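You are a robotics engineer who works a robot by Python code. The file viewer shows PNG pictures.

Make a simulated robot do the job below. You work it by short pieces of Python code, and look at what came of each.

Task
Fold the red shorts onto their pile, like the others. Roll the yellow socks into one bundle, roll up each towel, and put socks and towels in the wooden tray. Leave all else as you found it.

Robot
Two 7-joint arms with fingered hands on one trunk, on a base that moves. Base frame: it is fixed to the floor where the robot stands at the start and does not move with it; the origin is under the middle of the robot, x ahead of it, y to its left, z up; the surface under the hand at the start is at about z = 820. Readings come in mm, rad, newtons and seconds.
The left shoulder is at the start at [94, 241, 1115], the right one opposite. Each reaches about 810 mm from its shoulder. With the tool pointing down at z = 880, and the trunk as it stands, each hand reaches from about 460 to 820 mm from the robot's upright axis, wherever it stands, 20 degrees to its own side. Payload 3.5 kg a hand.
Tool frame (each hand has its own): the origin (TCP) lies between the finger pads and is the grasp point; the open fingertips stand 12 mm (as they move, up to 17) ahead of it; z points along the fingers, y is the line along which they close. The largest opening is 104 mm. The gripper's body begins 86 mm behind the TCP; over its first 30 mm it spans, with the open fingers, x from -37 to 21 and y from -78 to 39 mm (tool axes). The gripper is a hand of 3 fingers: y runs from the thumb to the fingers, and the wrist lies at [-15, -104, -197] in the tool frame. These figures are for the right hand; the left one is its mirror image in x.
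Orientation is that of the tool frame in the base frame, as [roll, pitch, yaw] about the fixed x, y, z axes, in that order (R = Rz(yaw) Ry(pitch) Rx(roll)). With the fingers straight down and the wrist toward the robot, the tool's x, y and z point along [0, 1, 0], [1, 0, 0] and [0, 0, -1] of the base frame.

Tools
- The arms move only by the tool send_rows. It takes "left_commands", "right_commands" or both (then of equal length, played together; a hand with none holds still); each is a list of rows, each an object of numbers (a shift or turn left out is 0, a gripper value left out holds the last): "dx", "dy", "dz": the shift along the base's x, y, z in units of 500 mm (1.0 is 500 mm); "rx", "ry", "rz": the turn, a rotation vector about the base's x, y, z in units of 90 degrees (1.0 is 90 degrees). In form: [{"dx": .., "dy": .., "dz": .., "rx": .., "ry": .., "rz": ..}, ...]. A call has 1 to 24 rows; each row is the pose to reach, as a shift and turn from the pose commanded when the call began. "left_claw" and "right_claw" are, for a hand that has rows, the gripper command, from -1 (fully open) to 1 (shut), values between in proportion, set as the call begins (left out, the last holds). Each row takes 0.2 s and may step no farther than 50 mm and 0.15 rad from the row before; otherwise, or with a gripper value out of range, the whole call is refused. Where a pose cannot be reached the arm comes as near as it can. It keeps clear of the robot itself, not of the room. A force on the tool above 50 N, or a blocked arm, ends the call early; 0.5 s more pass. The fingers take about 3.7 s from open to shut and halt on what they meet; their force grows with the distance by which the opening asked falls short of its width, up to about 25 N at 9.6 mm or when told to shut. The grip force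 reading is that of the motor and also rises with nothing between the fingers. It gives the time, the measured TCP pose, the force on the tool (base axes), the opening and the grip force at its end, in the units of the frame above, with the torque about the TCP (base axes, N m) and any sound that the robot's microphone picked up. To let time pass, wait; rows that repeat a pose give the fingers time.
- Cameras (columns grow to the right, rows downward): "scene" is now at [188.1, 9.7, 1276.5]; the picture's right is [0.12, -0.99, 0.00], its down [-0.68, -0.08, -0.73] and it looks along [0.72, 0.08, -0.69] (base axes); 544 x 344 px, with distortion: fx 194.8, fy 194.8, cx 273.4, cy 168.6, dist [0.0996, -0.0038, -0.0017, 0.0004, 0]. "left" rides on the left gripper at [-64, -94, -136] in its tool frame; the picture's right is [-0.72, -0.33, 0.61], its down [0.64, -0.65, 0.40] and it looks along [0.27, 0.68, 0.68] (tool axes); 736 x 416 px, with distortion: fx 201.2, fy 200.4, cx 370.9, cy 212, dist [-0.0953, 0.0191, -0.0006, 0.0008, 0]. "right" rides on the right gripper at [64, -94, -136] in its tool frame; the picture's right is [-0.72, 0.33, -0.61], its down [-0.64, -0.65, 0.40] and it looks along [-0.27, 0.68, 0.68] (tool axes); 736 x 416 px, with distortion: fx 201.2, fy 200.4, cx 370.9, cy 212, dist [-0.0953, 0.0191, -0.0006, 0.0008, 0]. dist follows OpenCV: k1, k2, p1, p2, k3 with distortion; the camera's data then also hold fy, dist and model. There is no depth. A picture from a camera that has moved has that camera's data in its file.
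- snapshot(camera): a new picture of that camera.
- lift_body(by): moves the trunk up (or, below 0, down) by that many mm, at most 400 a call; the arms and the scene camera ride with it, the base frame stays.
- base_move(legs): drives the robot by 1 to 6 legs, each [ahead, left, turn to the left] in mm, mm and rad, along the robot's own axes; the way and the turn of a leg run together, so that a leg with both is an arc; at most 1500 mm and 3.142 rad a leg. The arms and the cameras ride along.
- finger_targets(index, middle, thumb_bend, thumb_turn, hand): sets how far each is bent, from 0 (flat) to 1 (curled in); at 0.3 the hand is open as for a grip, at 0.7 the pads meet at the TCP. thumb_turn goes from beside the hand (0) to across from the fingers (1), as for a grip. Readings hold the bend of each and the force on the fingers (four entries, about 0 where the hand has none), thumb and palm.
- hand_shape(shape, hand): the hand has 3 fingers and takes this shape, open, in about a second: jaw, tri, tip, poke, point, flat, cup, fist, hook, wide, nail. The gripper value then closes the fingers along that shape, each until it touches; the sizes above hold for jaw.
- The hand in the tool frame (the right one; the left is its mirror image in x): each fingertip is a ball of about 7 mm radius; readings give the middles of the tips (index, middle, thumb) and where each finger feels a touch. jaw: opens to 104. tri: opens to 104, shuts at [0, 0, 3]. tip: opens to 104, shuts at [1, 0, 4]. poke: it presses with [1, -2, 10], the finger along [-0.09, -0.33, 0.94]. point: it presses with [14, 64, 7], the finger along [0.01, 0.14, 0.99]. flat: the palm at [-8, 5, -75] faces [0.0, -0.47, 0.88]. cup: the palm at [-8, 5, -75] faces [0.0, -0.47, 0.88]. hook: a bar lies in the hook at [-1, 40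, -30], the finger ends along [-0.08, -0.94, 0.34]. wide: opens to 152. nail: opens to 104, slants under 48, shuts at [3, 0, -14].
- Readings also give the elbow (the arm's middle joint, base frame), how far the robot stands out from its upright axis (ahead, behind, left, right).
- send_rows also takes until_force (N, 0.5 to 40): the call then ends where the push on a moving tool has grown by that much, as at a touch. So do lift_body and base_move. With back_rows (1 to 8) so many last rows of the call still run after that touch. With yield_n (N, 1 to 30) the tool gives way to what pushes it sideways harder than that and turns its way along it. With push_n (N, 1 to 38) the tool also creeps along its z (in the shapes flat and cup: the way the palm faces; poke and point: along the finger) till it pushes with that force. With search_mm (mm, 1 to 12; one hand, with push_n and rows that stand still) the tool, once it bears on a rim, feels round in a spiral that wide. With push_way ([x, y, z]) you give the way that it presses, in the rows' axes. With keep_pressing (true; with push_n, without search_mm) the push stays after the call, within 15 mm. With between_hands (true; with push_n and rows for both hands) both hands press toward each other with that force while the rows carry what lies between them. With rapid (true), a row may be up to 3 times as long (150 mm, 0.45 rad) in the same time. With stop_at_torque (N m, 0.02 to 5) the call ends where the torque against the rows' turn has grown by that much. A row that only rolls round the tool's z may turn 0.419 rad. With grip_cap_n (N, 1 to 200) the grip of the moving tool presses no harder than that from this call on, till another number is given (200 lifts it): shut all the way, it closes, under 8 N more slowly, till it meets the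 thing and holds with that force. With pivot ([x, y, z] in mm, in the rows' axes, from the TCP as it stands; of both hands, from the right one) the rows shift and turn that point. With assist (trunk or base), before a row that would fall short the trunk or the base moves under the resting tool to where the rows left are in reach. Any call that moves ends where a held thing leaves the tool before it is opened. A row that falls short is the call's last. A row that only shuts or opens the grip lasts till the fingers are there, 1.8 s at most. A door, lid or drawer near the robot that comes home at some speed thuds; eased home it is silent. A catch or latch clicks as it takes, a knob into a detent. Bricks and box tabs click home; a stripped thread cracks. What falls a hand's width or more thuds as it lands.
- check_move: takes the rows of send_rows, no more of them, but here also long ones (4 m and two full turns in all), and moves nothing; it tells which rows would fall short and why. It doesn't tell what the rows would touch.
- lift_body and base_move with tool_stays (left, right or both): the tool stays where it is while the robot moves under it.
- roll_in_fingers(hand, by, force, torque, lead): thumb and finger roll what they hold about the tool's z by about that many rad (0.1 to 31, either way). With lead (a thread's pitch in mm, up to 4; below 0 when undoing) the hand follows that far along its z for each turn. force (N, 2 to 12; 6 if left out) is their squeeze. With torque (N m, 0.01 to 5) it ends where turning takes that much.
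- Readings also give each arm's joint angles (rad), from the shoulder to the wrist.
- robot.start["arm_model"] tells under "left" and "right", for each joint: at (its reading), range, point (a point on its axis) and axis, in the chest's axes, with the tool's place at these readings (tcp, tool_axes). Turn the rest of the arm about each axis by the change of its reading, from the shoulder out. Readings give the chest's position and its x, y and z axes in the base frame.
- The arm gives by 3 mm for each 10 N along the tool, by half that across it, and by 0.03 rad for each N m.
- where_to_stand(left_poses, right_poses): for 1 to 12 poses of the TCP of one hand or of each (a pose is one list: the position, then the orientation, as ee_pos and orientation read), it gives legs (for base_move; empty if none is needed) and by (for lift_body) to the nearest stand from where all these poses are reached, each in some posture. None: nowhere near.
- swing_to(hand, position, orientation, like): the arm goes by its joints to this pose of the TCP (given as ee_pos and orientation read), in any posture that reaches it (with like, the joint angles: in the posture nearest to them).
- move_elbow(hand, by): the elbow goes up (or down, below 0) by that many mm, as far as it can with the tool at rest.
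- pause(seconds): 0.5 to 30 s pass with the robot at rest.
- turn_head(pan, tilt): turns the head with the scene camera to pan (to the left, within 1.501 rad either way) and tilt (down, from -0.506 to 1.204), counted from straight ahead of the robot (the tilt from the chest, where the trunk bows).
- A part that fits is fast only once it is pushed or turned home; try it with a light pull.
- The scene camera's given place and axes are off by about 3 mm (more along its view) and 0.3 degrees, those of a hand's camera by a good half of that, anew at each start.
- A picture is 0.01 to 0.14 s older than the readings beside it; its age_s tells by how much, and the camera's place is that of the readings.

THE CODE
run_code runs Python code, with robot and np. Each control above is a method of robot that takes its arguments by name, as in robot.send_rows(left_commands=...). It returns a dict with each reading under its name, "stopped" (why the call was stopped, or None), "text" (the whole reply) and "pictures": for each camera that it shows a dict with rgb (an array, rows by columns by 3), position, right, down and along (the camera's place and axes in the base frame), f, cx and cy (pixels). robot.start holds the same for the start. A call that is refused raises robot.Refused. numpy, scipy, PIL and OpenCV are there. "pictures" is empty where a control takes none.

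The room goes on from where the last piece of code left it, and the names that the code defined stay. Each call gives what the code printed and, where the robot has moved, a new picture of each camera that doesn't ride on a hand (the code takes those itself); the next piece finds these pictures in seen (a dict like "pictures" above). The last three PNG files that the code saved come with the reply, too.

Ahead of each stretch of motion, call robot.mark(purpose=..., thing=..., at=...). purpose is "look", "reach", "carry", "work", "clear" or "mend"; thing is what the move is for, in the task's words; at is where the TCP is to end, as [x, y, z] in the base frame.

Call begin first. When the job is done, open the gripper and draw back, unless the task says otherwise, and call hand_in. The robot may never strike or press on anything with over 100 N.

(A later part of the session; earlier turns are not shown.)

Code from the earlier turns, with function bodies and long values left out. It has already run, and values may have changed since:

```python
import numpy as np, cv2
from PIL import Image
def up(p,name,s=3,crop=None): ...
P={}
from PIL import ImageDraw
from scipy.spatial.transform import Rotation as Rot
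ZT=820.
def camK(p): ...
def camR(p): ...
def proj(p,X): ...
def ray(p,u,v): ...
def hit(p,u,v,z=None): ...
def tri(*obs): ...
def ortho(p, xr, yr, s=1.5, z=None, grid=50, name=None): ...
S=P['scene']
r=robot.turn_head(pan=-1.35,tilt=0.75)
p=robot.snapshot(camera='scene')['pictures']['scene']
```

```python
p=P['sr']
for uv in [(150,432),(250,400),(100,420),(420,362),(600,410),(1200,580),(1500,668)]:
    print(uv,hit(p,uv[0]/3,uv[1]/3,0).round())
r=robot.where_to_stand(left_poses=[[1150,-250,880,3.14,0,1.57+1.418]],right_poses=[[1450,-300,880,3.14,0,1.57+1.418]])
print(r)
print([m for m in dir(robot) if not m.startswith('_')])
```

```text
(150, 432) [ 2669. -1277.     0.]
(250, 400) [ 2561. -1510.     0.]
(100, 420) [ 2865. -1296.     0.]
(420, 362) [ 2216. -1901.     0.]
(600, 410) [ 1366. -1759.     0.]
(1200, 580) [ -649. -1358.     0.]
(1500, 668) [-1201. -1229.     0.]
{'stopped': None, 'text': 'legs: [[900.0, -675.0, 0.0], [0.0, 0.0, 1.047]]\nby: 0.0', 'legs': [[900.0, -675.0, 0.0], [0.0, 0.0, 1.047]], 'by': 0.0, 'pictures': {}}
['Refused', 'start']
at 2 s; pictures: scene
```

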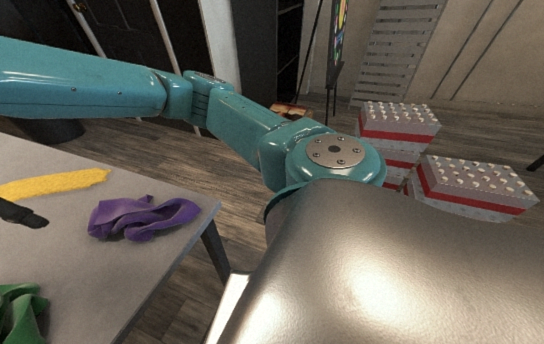

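```python
from scipy.optimize import least_squares
AM=robot.start['arm_model']
def fk_chest(h,q,allp=False):
    m=AM[h]; R=np.eye(3); t=np.zeros(3); pts=[]
    for i in range(7):
        a=np.array(m['axis'][i]); a=a/np.linalg.norm(a); p=np.array(m['point'][i])
        pts.append(R@p+t)
        Ri=Rot.from_rotvec(a*(q[i]-m['at'][i])).as_matrix()
        t=R@(p-Ri@p)+t; R=R@Ri
    T=R@np.array(m['tcp'])+t; Q=R@np.array(m['tool_axes']).T
    return (T,Q,np.array(pts)) if allp else (T,Q)
def fk(h,q,st,allp=False):
    C=np.array(st['chest axes']).T; c=np.array(st['chest position'])
    T,Q,pts=fk_chest(h,q,True)
    return (C@T+c,C@Q,pts@C.T+c) if allp else (C@T+c,C@Q)
def ik(h,pos,Rm,st,q0=None,margin=0.03):
    m=AM[h]; lo=np.array(m['range'])[:,0]+margin; hi=np.array(m['range'])[:,1]-margin
    q0=np.clip(np.array(m['at'] if q0 is None else q0),lo+1e-4,hi-1e-4)
    def F(q):
        T,Q=fk(h,q,st)
        return np.r_[(T-pos)/100,Rot.from_matrix(Q@Rm.T).as_rotvec()*2,0.004*(q-q0)]
    s=least_squares(F,q0,bounds=(lo,hi),max_nfev=60)
    f=F(s.x); return s.x,np.linalg.norm(f[:3])*100,np.linalg.norm(f[3:6])/2
st=robot.start
for h in ['left','right']:
    T,Q,pts=fk(h,st[h+'_joint angles'],st,True); print(T.round(),Q.round(2),pts.round())
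    T,Q,pts=fk_chest(h,np.zeros(7),True); print('zero',T.round(),Q.round(2),pts.round())
def Rdown(yaw,pitch=0,roll=0):
    # yaw: heading of tool y (thumb->fingers); pitch>0 leans the fingers forward (along heading); roll>0 leans them to the left
    R0=np.array([[0,1,0],[1,0,0],[0,0,-1.]]).T
    return Rot.from_euler('z',yaw).as_matrix()@Rot.from_euler('y',-pitch).as_matrix()@Rot.from_euler('x',roll).as_matrix()@R0
for yaw in [-1.57,-0.8,0,0.8,1.57,2.2]:
    print('right yaw',yaw)
    for x in range(900,299,-60):
        print(x,''.join('#' if (lambda r:r[1]<3 and r[2]<.03)(ik('right',np.array([x,y,832.]),Rdown(yaw),st)) else '.' for y in range(300,-701,-100)))
```

```text
[ 527.  212. 1049.] [[ 0.  1.  0.]
 [ 1. -0.  0.]
 [ 0.  0. -1.]] [[  94.  174. 1115.]
 [  94.  240. 1115.]
 [ 153.  309. 1114.]
 [ 310.  453. 1125.]
 [ 363.  389. 1167.]
 [ 422.  227. 1246.]
 [ 455.  227. 1202.]]
zero [ -15.  225. -800.] [[ 0.   0.8 -0.6]
 [ 1.  -0.  -0. ]
 [-0.  -0.6 -0.8]] [[  20.  174.    0.]
 [  20.  240.    0.]
 [  20.  241.  -90.]
 [  49.  241. -302.]
 [  20.  240. -391.]
 [  20.  240. -580.]
 [  20.  240. -635.]]
[ 540. -171. 1020.] [[-0.  1.  0.]
 [ 1.  0. -0.]
 [-0.  0. -1.]] [[  94. -174. 1115.]
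 [  94. -240. 1115.]
 [ 161. -301. 1110.]
 [ 335. -424. 1108.]
 [ 386. -354. 1145.]
 [ 436. -186. 1217.]
 [ 469. -186. 1173.]]
zero [ -15. -226. -800.] [[-0.   0.8 -0.6]
 [ 1.  -0.  -0. ]
 [-0.  -0.6 -0.8]] [[  20. -174.    0.]
 [  20. -240.    0.]
 [  20. -241.  -90.]
 [  49. -241. -302.]
 [  20. -241. -391.]
 [  20. -241. -580.]
 [  20. -241. -635.]]
right yaw -1.57
900 ...........
840 ...........
780 ...........
720 ...........
660 .....####..
600 ....######.
540 ...########
480 ...########
420 ......#####
360 .......####
300 ........###
right yaw -0.8
900 ...........
840 ...........
780 ...........
720 ....#####..
660 ...#######.
600 ...########
540 ...########
480 ..#########
420 ..#########
360 ...##...###
300 ........###
right yaw 0
900 ...........
840 ...........
780 ...........
720 ...#####...
660 ..#######..
600 ..########.
540 ..########.
480 ..#########
420 ..#########
360 ..##...####
300 ..##....###
right yaw 0.8
900 ...........
840 ...........
780 ...........
720 ....###....
660 ..######...
600 .########..
540 .########..
480 .#########.
420 .#########.
360 .###..#####
300 .##....####
right yaw 1.57
900 ...........
840 ...........
780 ...........
720 ...........
660 ....#......
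600 ..#####....
540 .#######...
480 .########..
420 .#########.
360 .#########.
300 .#########.
right yaw 2.2
900 ...........
840 ...........
780 ...........
720 ...........
660 ...........
600 ....##.....
540 ..######...
480 ..#######..
420 .########..
360 .#########.
300 .#########.
at 2 s; pictures: none, as the robot has not moved
```

```python
def brief(r,keys=None):
    ks=['t','stopped']+[h+'_'+k for h in('left','right') for k in('ee_pos','orientation','wrist_force','opening','grip_force')]+['robot x, y, heading','chest position']
    print('; '.join(f"{k}={r[k]}" for k in (keys or ks) if k in r))
robot.mark(purpose="reach",thing="the red shorts",at=[1430,-410,1020])
robot.turn_head(pan=0,tilt=0.75)
r=robot.base_move(legs=[[-25,-330,0],[0,-680,1.418],[60,-860,0]])
print(r['text']); ST=r
def snap(cs=('scene','left','right')):
    for c in cs: P[c]=robot.snapshot(camera=c)['pictures'][c]
snap()
up(P['scene'],'o1.png',3);up(P['left'],'o2.png',2);up(P['right'],'o3.png',2)
```

```text
t: 13.9
left_ee_pos: [1080.4, -321.5, 1048.9]
left_orientation: [3.14, 0.0, 2.971]
left_wrist_force: [0.4, 0.7, -0.3]
left_ft_torque: [-0.09, 0.05, 0.01]
left_opening: 103.6
left_grip_force: 0.0
left_shape: jaw
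left_bend: [0.3, 0.3, 0.3, 0.97]
left_finger forces: [0.0, 0.1, 0.0, 0.0, 0.0, 0.0]
left_fingertips: [[-5.7, 58.5, 3.4], [11.4, 59.0, 3.5], [0.0, -59.4, 1.7]]
left_joint angles: [1.759, 0.862, -1.079, 2.039, 1.18, -1.714, 1.038]
left_elbow: [806.0, -495.0, 1125.0]
right_ee_pos: [1460.4, -372.2, 1019.7]
right_orientation: [3.142, 0.0, 2.976]
right_wrist_force: [-0.1, -0.1, -0.1]
right_ft_torque: [0.02, -0.01, -0.01]
right_opening: 103.6
right_grip_force: 0.1
right_shape: jaw
right_bend: [0.3, 0.3, 0.3, 0.97]
right_finger forces: [0.0, 0.0, 0.0, 0.1, 0.0, 0.1]
right_fingertips: [[7.0, 57.6, 3.7], [-11.7, 58.7, 3.4], [0.0, -60.1, 1.6]]
right_joint angles: [1.698, 0.735, -1.115, 2.007, 1.068, -1.714, 1.108]
right_elbow: [1675.0, -617.0, 1108.0]
trunk travel left (down, up): [-213.0, 541.0]
robot x, y, heading: [1198.0, -874.1, 1.403]
stands out: [620.0, 240.0, 520.0, 500.0]
chest position: [1213.7, -802.9, 1119.5]
chest axes: [[0.1636, 0.9646, -0.207], [-0.9859, 0.1673, 0.0003], [0.0349, 0.2041, 0.9783]]
head pan, tilt: [0.0, 0.749]
cut short: leg 2
at 14 s; pictures: scene, o1.png, o2.png, o3.png
```

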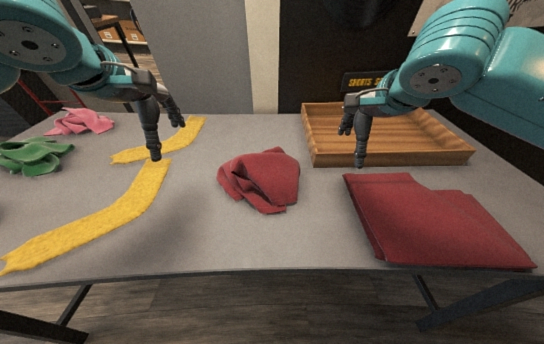

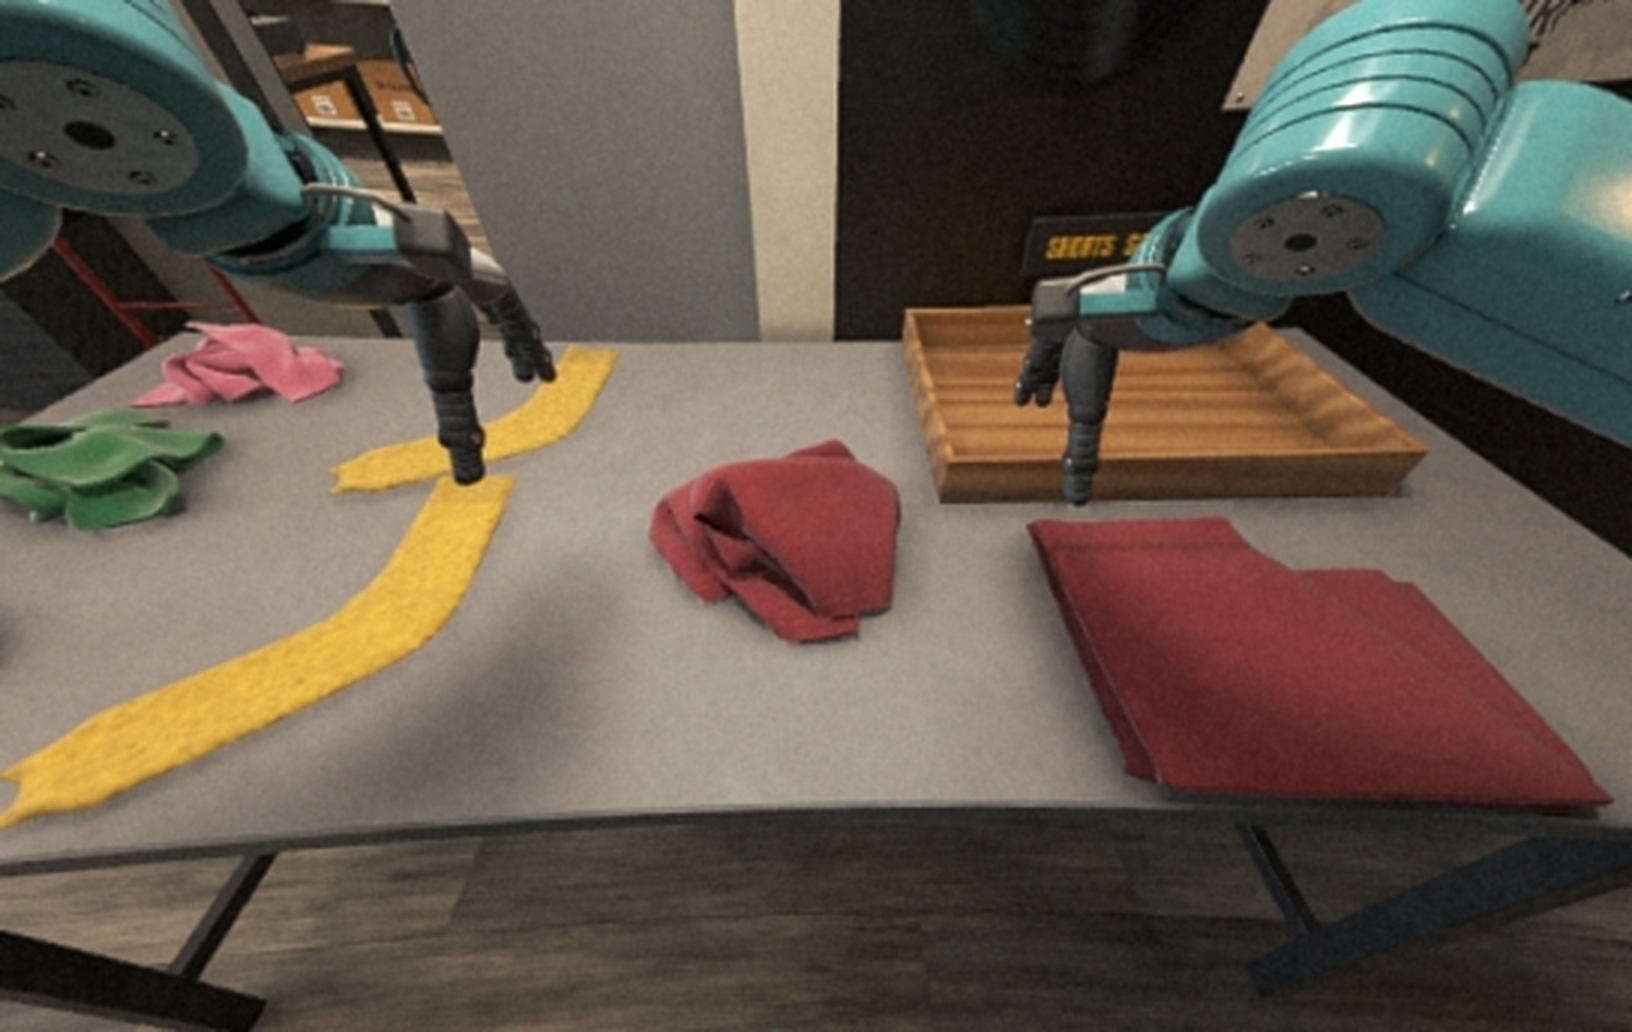

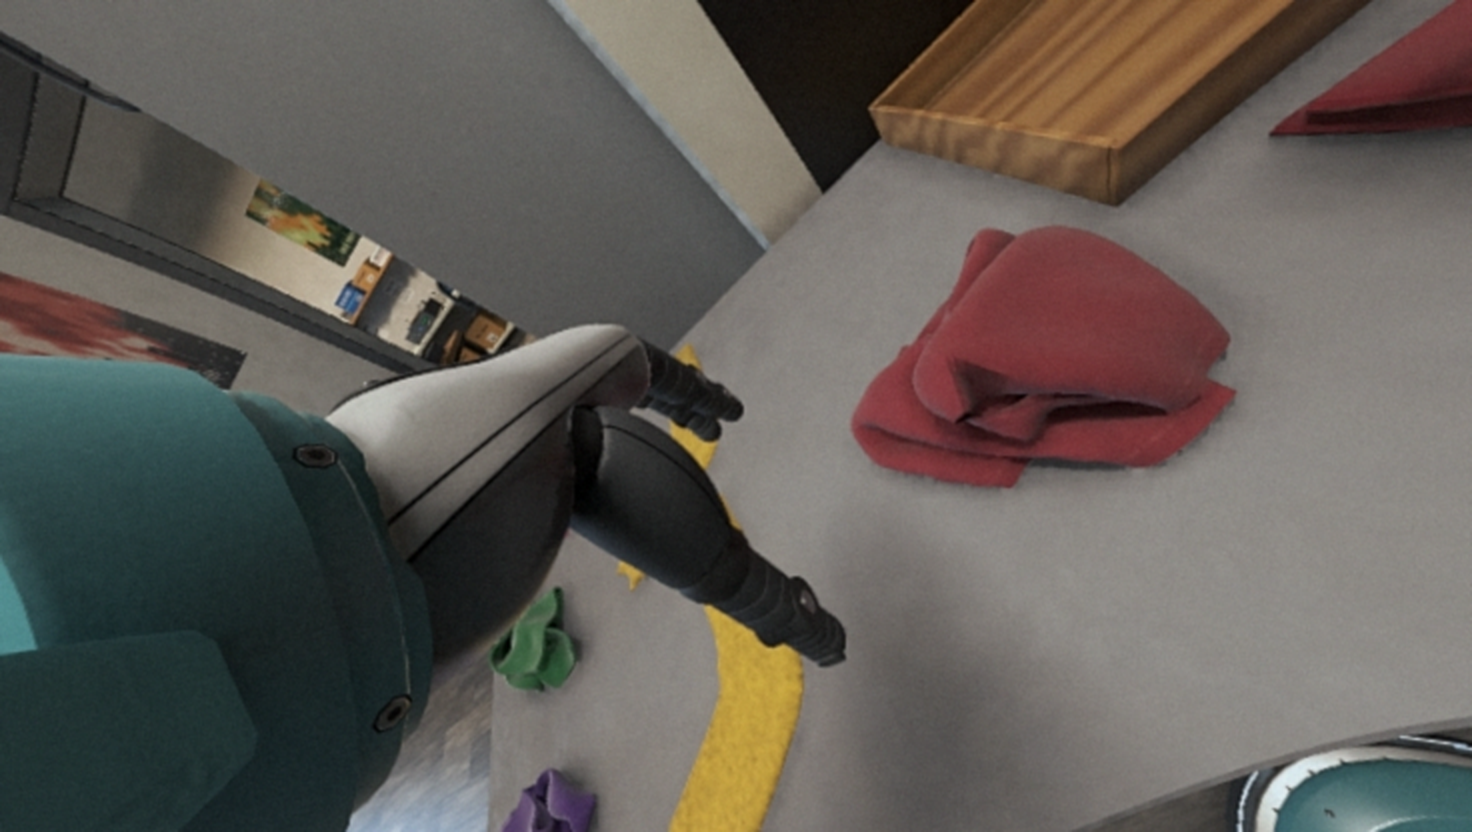

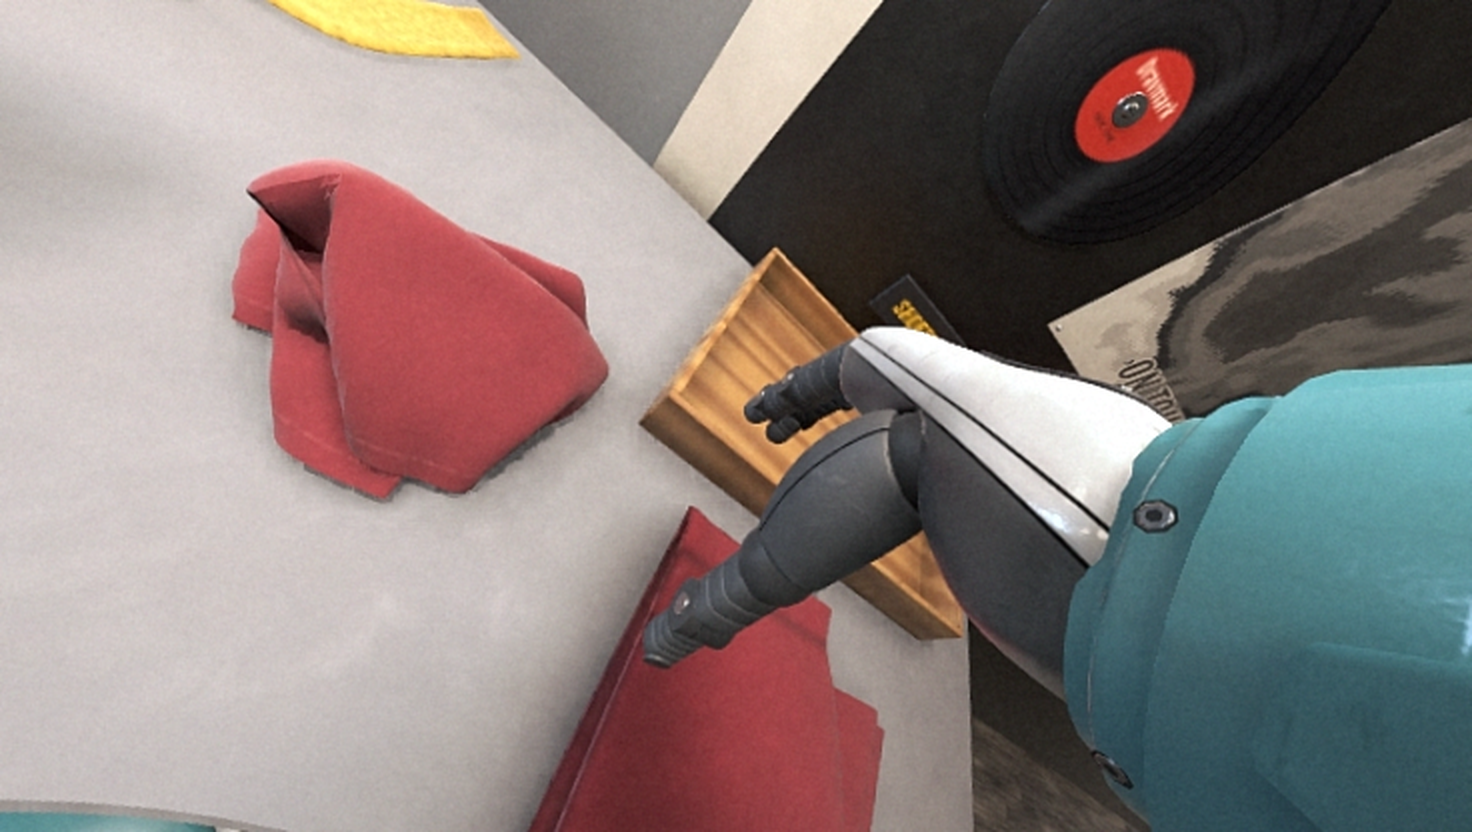

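```python
print(ST['stopped'], {k:v for k,v in ST.items() if 'cut' in k})
WO=np.array([1198.0,-874.1,0]); WH=1.403
RW=Rot.from_euler('z',WH).as_matrix()
def toW(p): return (np.asarray(p,float)-WO)@RW
def toB(p): return np.asarray(p,float)@RW.T+WO
def picW(p):
    q=dict(p); q['position']=toW(p['position'])
    for k in('right','down','along'): q[k]=np.asarray(p[k])@RW
    return q
HIST=[]
def snap(cs=('scene','left','right')):
    for c in cs: P[c]=picW(robot.snapshot(camera=c)['pictures'][c])
    HIST.append(dict(P))
def stW(r):
    s=dict(r)
    s['chest position']=toW(r['chest position']); s['chest axes']=np.array(r['chest axes'])@RW
    for h in('left','right'):
        s[h+'_p']=toW(r[h+'_ee_pos']); s[h+'_R']=RW.T@Rot.from_euler('xyz',r[h+'_orientation']).as_matrix()
        s[h+'_F']=np.array(r[h+'_wrist_force'])@RW
    x,y,t=r['robot x, y, heading']; s['base']=np.r_[toW([x,y,0])[:2],t-WH]
    return s
S=stW(ST)
snap()
ortho(P['scene'],(280,1120),(-850,1000),0.85,name='o1.png',grid=100)
ortho(P['left'],(400,800),(-250,250),2.4,name='o2.png',z=830)
ortho(P['right'],(300,800),(-600,250),1.8,name='o3.png',z=830)
```

```text
None {'cut short': 'leg 2'}
at 14 s; pictures: o1.png, o2.png, o3.png
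```

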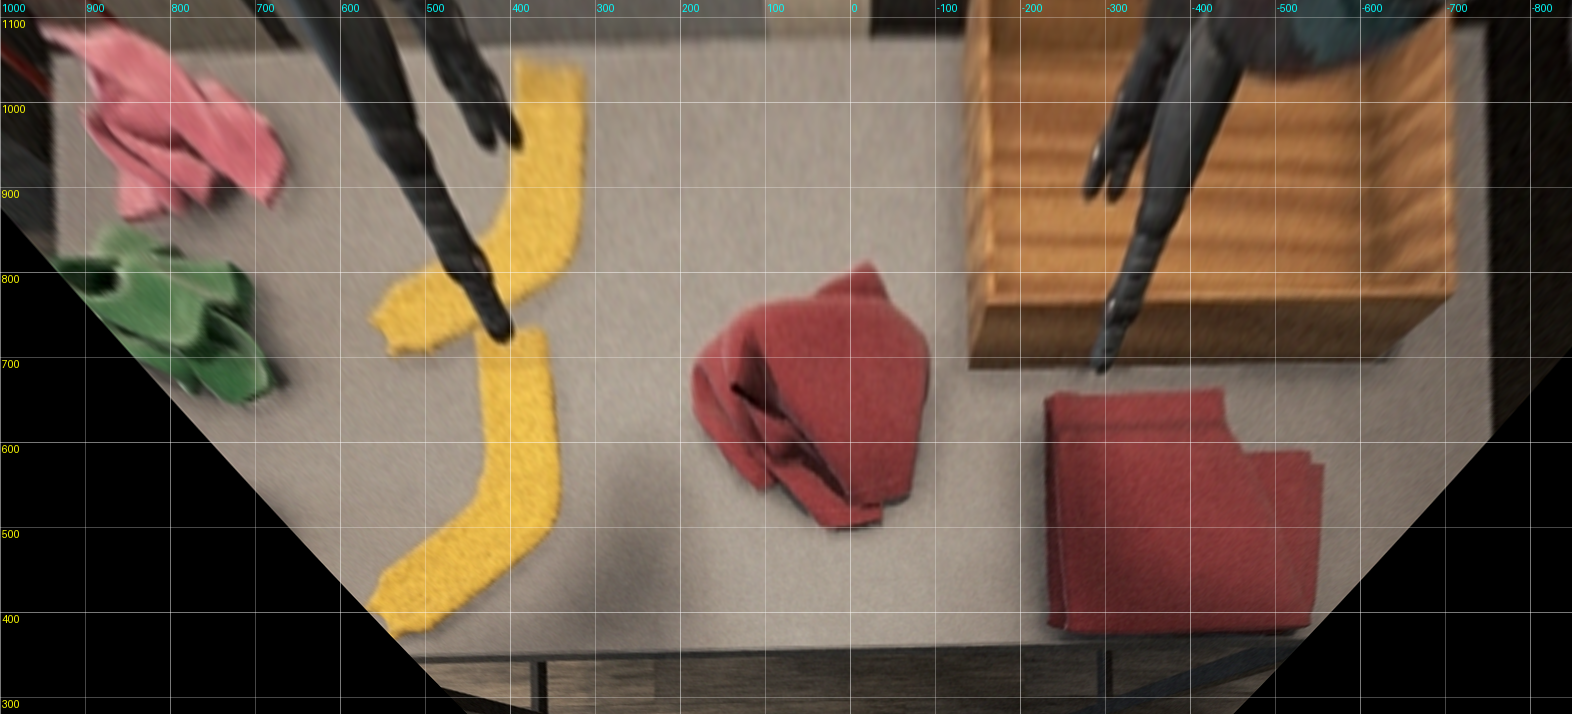

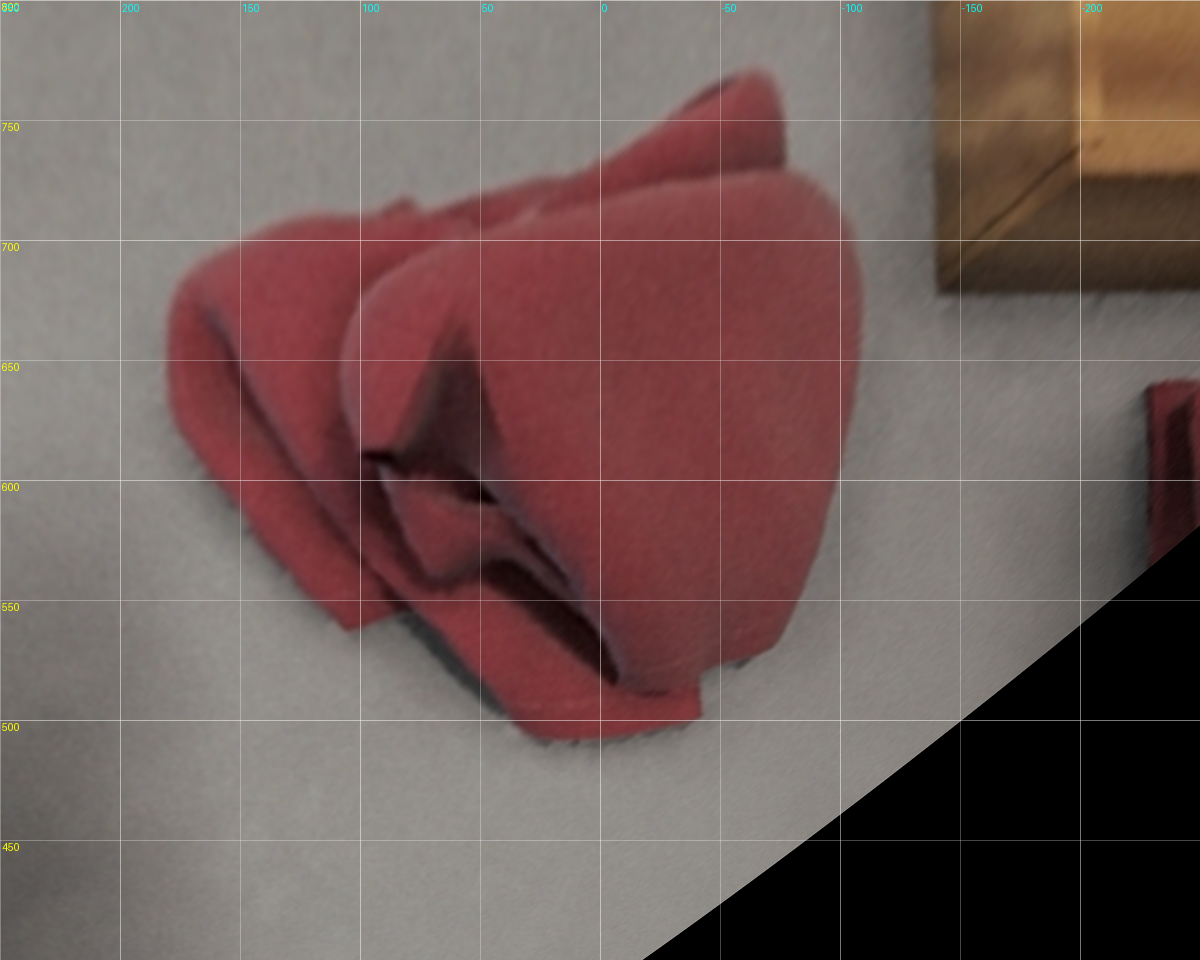

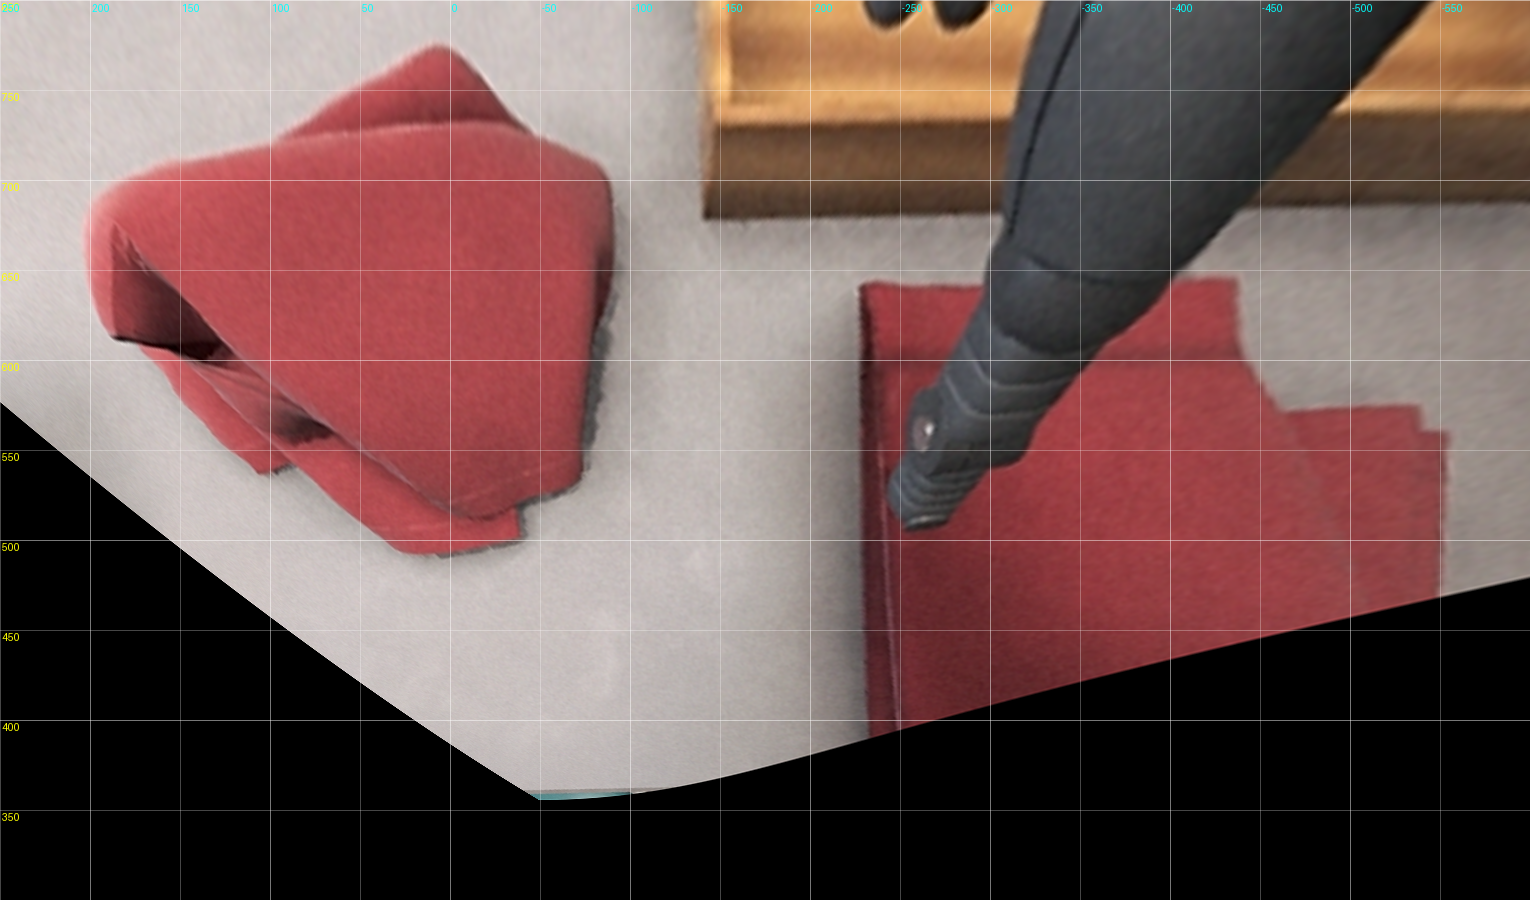

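```python
def avg(c,n=8):
    ps=[picW(robot.snapshot(camera=c)['pictures'][c]) for i in range(n)]
    p=dict(ps[0]); p['rgb']=np.mean([q['rgb'].astype(float) for q in ps],0).round().astype(np.uint8); 
    print(c,'noise',np.abs(ps[0]['rgb'].astype(float)-ps[-1]['rgb']).mean()); return p
for c in ['scene','left','right']: P[c]=avg(c)
def enh(p,name,s,crop,g=0.7):
    a=p['rgb'][crop[1]:crop[3],crop[0]:crop[2]].astype(float)/255
    a=(a**g); lo,hi=np.percentile(a,[0.5,99.5]); a=np.clip((a-lo)/(hi-lo),0,1)
    Image.fromarray((a*255).astype(np.uint8)).resize((int(a.shape[1]*s),int(a.shape[0]*s)),Image.BICUBIC).save(name)
enh(P['scene'],'o1.png',7,(330,160,544,285))
enh(P['right'],'o2.png',6,(100,65,320,265))
enh(P['left'],'o3.png',5,(415,0,736,255))
```

```text
scene noise 2.44406207250342
left noise 4.124021260103121
right noise 8.189978966346153
at 14 s; pictures: o1.png, o2.png, o3.png
```

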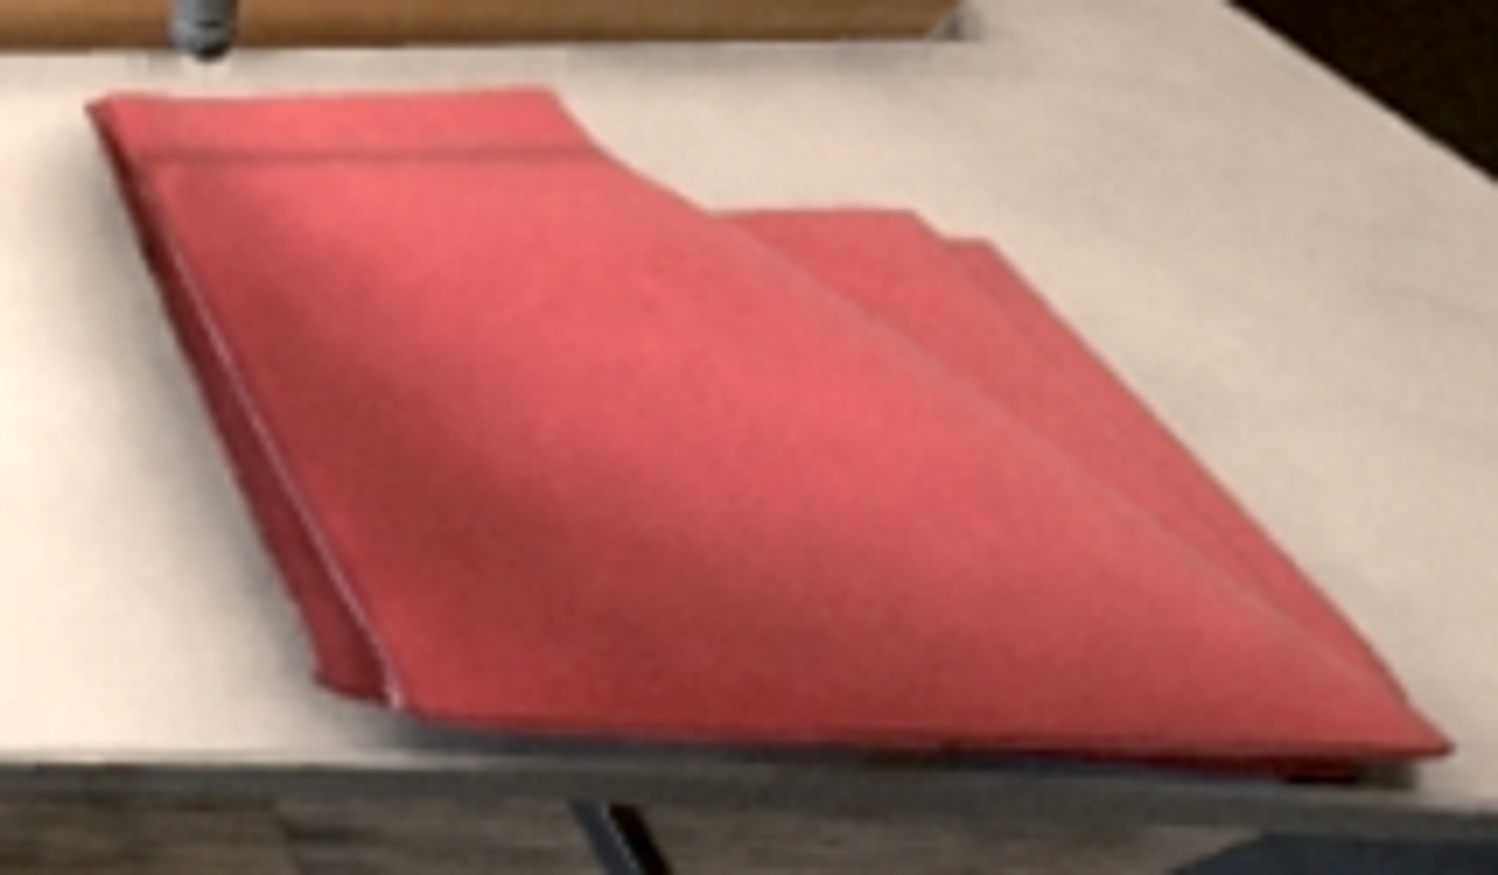

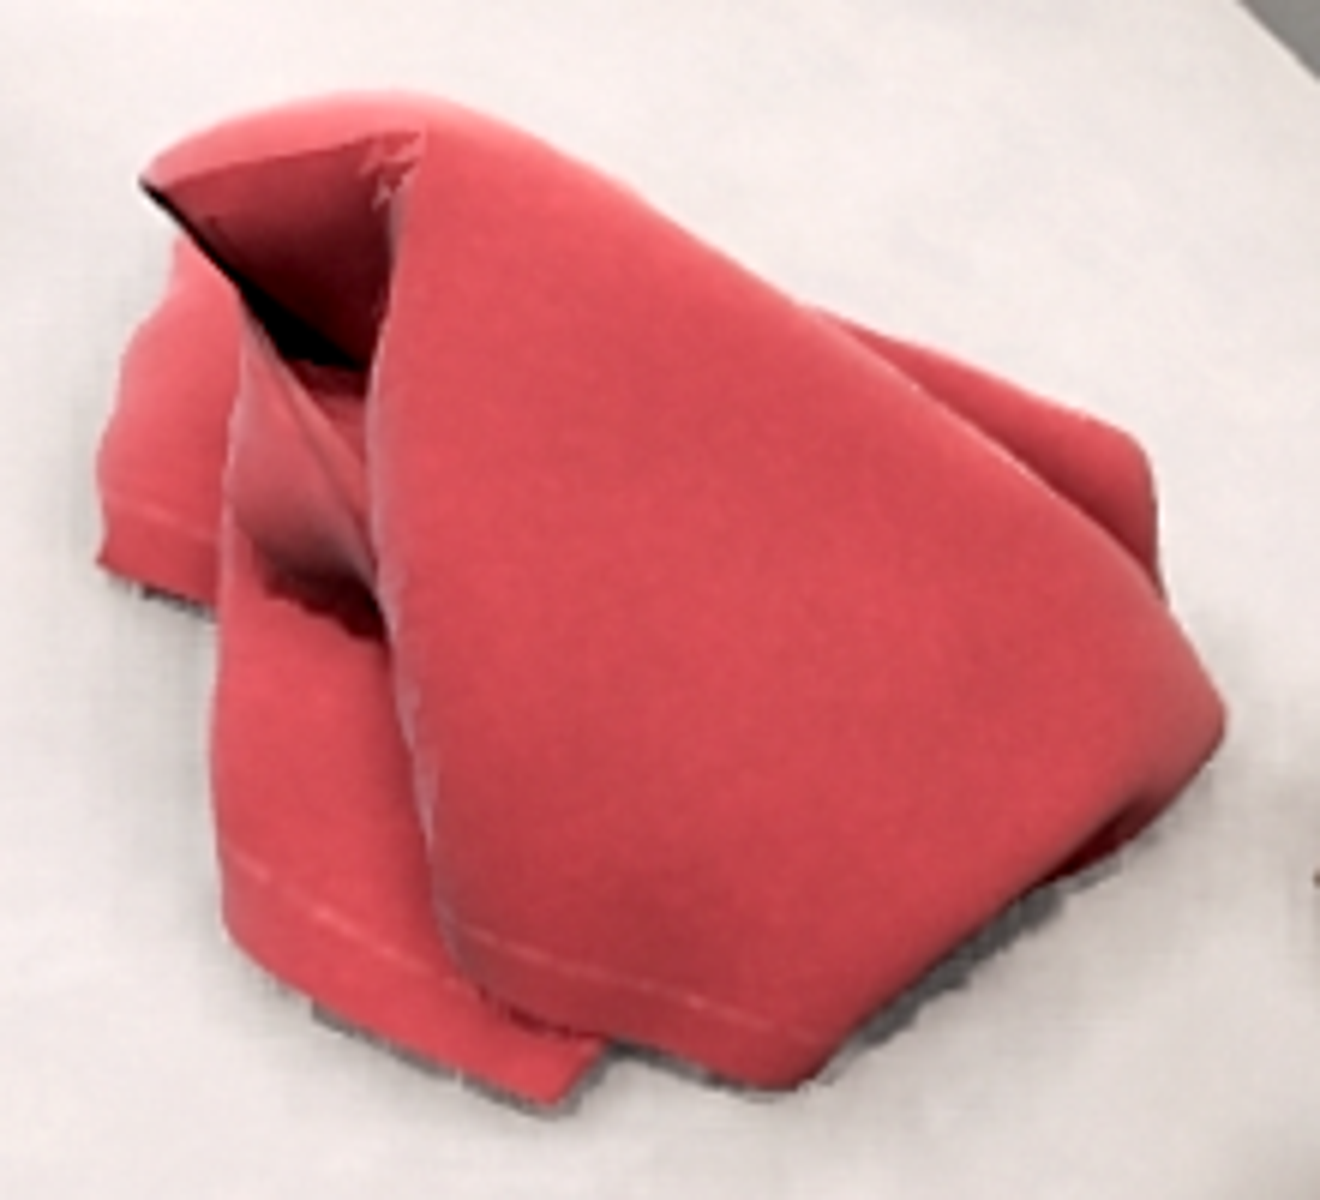

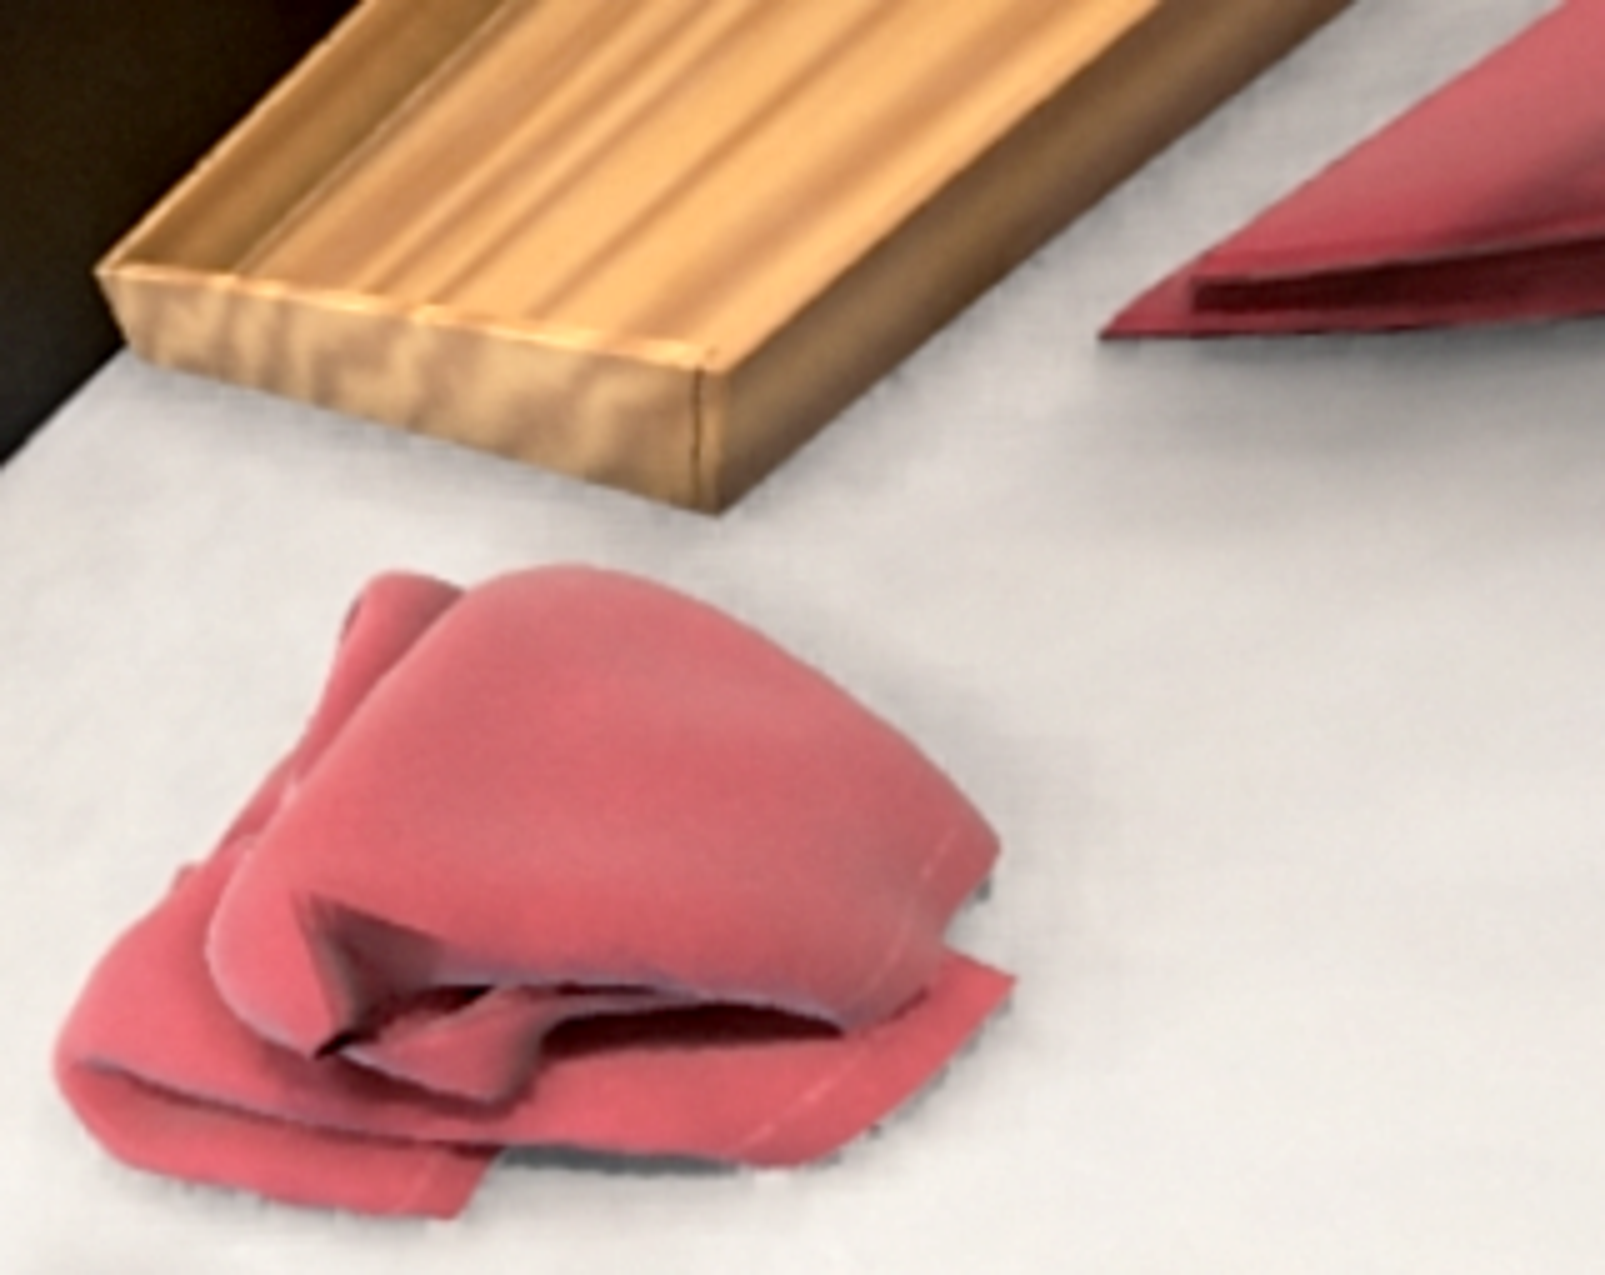

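```python
def z2(c,crop,s,u,v): return (P[c],crop[0]+(u+.5)/s-.5,crop[1]+(v+.5)/s-.5)
L=lambda u,v:z2('left',(415,0),5,u,v); Rr=lambda u,v:z2('right',(100,65),6,u,v); Sc=lambda u,v:z2('scene',(330,160),7,u,v)
print('A',tri(L(457,1218),Rr(100,565)))
print('B',tri(L(1015,978),Rr(555,1105)))
print('hemfold',tri(L(1000,850),Rr(800,1085)))
print('C',tri(L(845,1032),Rr(470,985)))
print('crotch',tri(L(303,895),Rr(420,132)))
print('tip',tri(L(318,1055),Rr(140,180)))
print('fartip',tri(L(385,575),Rr(1140,440)))
print('pile low corner',tri(L(1100,337),Sc(88,107)))
print('pile top corner',tri(L(1195,280),Sc(108,95)))
print('tray corner',tri(L(720,514),(P['right'],640/2,422/2)) , tri(L(722,515),(P['scene'],940/3-.33,502/3-.33)),tri(L(722,368),(P['scene'],946/3-.33,463/3-.33)))
R2=lambda u,v:(P['right'],u/2-.25,v/2-.25)
print('waist right',tri(Sc(552,88),R2(831,610)))
print('hem1',tri(Sc(915,210),R2(877,709)),'hem2',tri(Sc(988,240),R2(884,729)))
for z in (835,850):
    print(z,[hit(*Sc(*uv),z).round() for uv in [(108,95),(552,88),(600,153),(400,708),(1452,745),(315,680),(915,210),(988,240)]])
def pose6(p,R):
    return list(toB(p))+list(Rot.from_matrix(RW@R).as_euler('xyz'))
for x in (800,850,900,950,1000,1100):
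    r=robot.where_to_stand(left_poses=[pose6([x,200,832],Rdown(0))],right_poses=[pose6([x,-200,832],Rdown(0))]); print(x,r['text'])
```

```text
A (array([536.1, 104.6, 831.7]), [0.1, 0.1])
B (array([501. , -40.2, 834.1]), [0.3, 0.3])
hemfold (array([533.1, -72.9, 828.2]), [2.8, 2.8])
C (array([513.5,  -7.9, 828.3]), [1.5, 1.5])
crotch (array([595.5,  85.1, 940.1]), [1.5, 1.5])
tip (array([567.7, 109.4, 915.2]), [0.6, 0.6])
fartip (array([694.8, -23.3, 907.8]), [1.4, 1.4])
pile low corner (array([ 635.4, -223.4,  833.9]), [0.5, 0.5])
pile top corner (array([ 623. , -224. ,  851.6]), [1.0, 1.0])
tray corner (array([ 678.6, -142.1,  830.6]), [1.1, 1.1]) (array([ 672.4, -137. ,  834.9]), [1.1, 1.1]) (array([ 673. , -136. ,  892.8]), [3.4, 3.4])
waist right (array([ 629.6, -412.5,  852.1]), [1.7, 1.7])
hem1 (array([ 569.7, -517.1,  843.7]), [1.7, 1.7]) hem2 (array([ 555.1, -532. ,  843.9]), [2.0, 2.0])
835 [array([ 641., -233.,  835.]), array([ 646., -427.,  835.]), array([ 606., -426.,  835.]), array([ 373., -246.,  835.]), array([ 379., -524.,  835.]), array([ 380., -224.,  835.]), array([ 576., -525.,  835.]), array([ 561., -540.,  835.])]
850 [array([ 626., -226.,  850.]), array([ 630., -412.,  850.]), array([ 592., -412.,  850.]), array([ 367., -238.,  850.]), array([ 372., -506.,  850.]), array([ 374., -217.,  850.]), array([ 563., -507.,  850.]), array([ 548., -521.,  850.])]
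800 legs: [[150.0, 0.0, 0.0]]
by: 0.0
850 legs: [[225.0, 0.0, 0.0]]
by: 100.0
900 legs: [[225.0, 0.0, 0.0]]
by: 100.0
950 legs: None
by: None
1000 legs: None
by: None
1100 legs: None
by: None
at 14 s; pictures: scene
```

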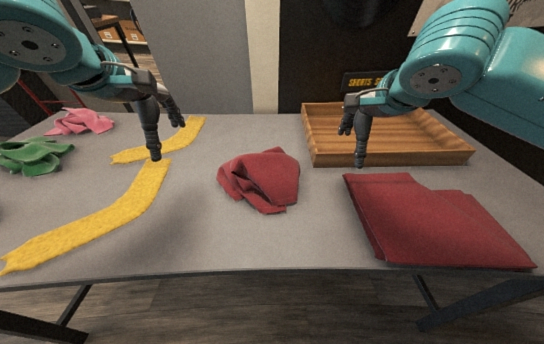

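```python
from scipy.interpolate import PchipInterpolator, CubicSpline
ZT=828.
CMD={h:(S[h+'_p'].copy(),S[h+'_R'].copy()) for h in('left','right')}
def upd(r,keep=None):
    global S
    S=stW(r)
    for h in('left','right'):
        if keep and h in keep and keep[h] is not None and np.linalg.norm(keep[h][0]-S[h+'_p'])<8: CMD[h]=keep[h]
        else: CMD[h]=(S[h+'_p'].copy(),S[h+'_R'].copy())
    return r
def angs(R):
    M=R@Rdown(0).T; e=Rot.from_matrix(M).as_euler('ZYX'); return np.array([e[0],-e[1],e[2]])
def show(hs=('left','right')):
    print('t',S['t'],'stopped',S['stopped'],'base',S['base'].round(2),'chest',S['chest position'].round(),{k:v for k,v in S.items() if k in('cut short','sound','sounds','heard')})
    for h in hs:
        print(' ',h,S[h+'_p'].round(1),'ypr',np.degrees(angs(S[h+'_R'])).round(),'F',S[h+'_F'].round(1),'open',S[h+'_opening'],'grip',S[h+'_grip_force'],'ff',S[h+'_finger forces'])
    known=('t:','left_','right_','trunk','robot x','stands','chest','head')
    for l in S['text'].split('\n'):
        if not l.startswith(known): print('  >>',l)
def Rd(yaw=0,pitch=0,roll=0): return Rdown(np.radians(yaw),np.radians(pitch),np.radians(roll))
def claw(o): return float(np.clip(1-2*o/104.,-1,1))
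def rows_for(h,poses):
    p0,R0=CMD[h]; out=[]
    for p,R in poses:
        d=RW@(p-p0)/500; w=RW@Rot.from_matrix(R@R0.T).as_rotvec()/(np.pi/2)
        out.append(dict(dx=float(d[0]),dy=float(d[1]),dz=float(d[2]),rx=float(w[0]),ry=float(w[1]),rz=float(w[2])))
    return out
def plan(way,step=40,rstep=0.12,ease=True,nmin=1):
    # way: {hand:[(pos,R or None),...]} equal numbers of waypoints
    hs=list(way); W={}
    for h in hs:
        ps=[CMD[h][0]]; Rs=[CMD[h][1]]
        for p,R in way[h]:
            ps.append(ps[-1] if p is None else np.array(p,float)); Rs.append(Rs[-1] if R is None else R)
        W[h]=(np.array(ps),Rs)
    n=len(W[hs[0]][0]); d=np.zeros(n-1)
    for h in hs:
        ps,Rs=W[h]
        for i in range(n-1):
            d[i]=max(d[i],np.linalg.norm(ps[i+1]-ps[i])/step,Rot.from_matrix(Rs[i+1]@Rs[i].T).magnitude()/rstep,1e-3)
    s=np.r_[0,np.cumsum(d)]; F={}
    for h in hs:
        ps,Rs=W[h]; Rm=Rs[len(Rs)//2]
        F[h]=(PchipInterpolator(s,ps),PchipInterpolator(s,np.array([Rot.from_matrix(R@Rm.T).as_rotvec() for R in Rs])),Rm)
    ss=np.linspace(0,s[-1],400); c=np.zeros(399)
    for h in hs:
        pp=F[h][0](ss); rr=Rot.from_rotvec(F[h][1](ss))
        c=np.maximum(c,np.maximum(np.linalg.norm(np.diff(pp,axis=0),axis=1)/step,(rr[1:]*rr[:-1].inv()).magnitude()/rstep))
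    c=np.r_[0,np.cumsum(c+1e-9)]
    N=max(nmin,int(np.ceil(c[-1]+(1.0 if ease and c[-1]>2 else 0))))
    w=np.ones(N)
    if ease and N>=4: w[0]=w[-1]=0.5
    u=np.cumsum(w)/w.sum()*c[-1]; sv=np.interp(u,c,ss)
    return {h:[(F[h][0](x),Rot.from_rotvec(F[h][1](x)).as_matrix()@F[h][2]) for x in sv] for h in hs}
def check(poses):
    N=len(next(iter(poses.values()))); idx=np.unique(np.linspace(0,N-1,min(N,24)).round().astype(int))
    r=robot.check_move(**{h+'_commands':rows_for(h,[poses[h][i] for i in idx]) for h in poses}); return r['text']
def send(poses,claws=None,quiet=False,**kw):
    N=len(next(iter(poses.values()))); nch=int(np.ceil(N/24)); sz=int(np.ceil(N/nch))
    for i in range(0,N,sz):
        a={h+'_commands':rows_for(h,poses[h][i:i+sz]) for h in poses}
        if claws and i==0:
            for h,o in claws.items(): a[h+'_claw']=claw(o)
        r=robot.send_rows(**a,**kw)
        ok=r['stopped'] is None and 'push_n' not in kw and 'short' not in r['text']
        keep={h:(poses[h][i:i+sz][-1] if ok else None) if h in poses else CMD[h] for h in('left','right')}
        upd(r,keep)
        if r['stopped'] is not None or 'short' in r['text']: break
    if not quiet: show(list(poses))
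    return r
def go(left=None,right=None,step=40,rstep=0.12,claws=None,dry=False,ease=True,nmin=1,hold=0,**kw):
    way={h:w for h,w in(('left',left),('right',right)) if w is not None}
    poses=plan(way,step,rstep,ease,nmin)
    for h in poses: poses[h]+= [poses[h][-1]]*hold
    if dry: print(len(next(iter(poses.values()))),'rows:',check(poses)); return poses
    return send(poses,claws,**kw)
def stay(hs,n=1,claws=None,**kw): return send({h:[CMD[h]]*n for h in hs},claws,**kw)
def mark(purpose,thing,p): robot.mark(purpose=purpose,thing=thing,at=[float(x) for x in toB(p).round()])
def views(names=('scene','left','right')):
    snap()
    for i,c in enumerate(names): up(P[c],f'o{i+1}.png',3 if c=='scene' else 2)
go(left=[([535,135,930],Rd(30)),([546,112,860],Rd(35))],dry=True)
_=go(left=[([546,112,860],Rd(35)),([520,150,1100],Rd(10,20)),([520,200,1350],Rd(0,45))],dry=True)
ortho(P['left'],(480,700),(0,220),5,name='o2.png',z=831,grid=20)
ortho(P['scene'],(480,700),(0,220),5,name='o1.png',z=831,grid=20)
```

```text
8 rows: every row is in reach
left fingertips at the last pose, as now bent (base frame): [[1159.0, -262.0, 857.0], [1143.0, -268.0, 856.0], [1204.0, -370.0, 858.0]]
19 rows: every row is in reach
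left fingertips at the last pose, as now bent (base frame): [[1101.0, -286.0, 1389.0], [1084.0, -282.0, 1389.0], [1081.0, -368.0, 1307.0]]
at 14 s; pictures: scene, o2.png, o1.png
```

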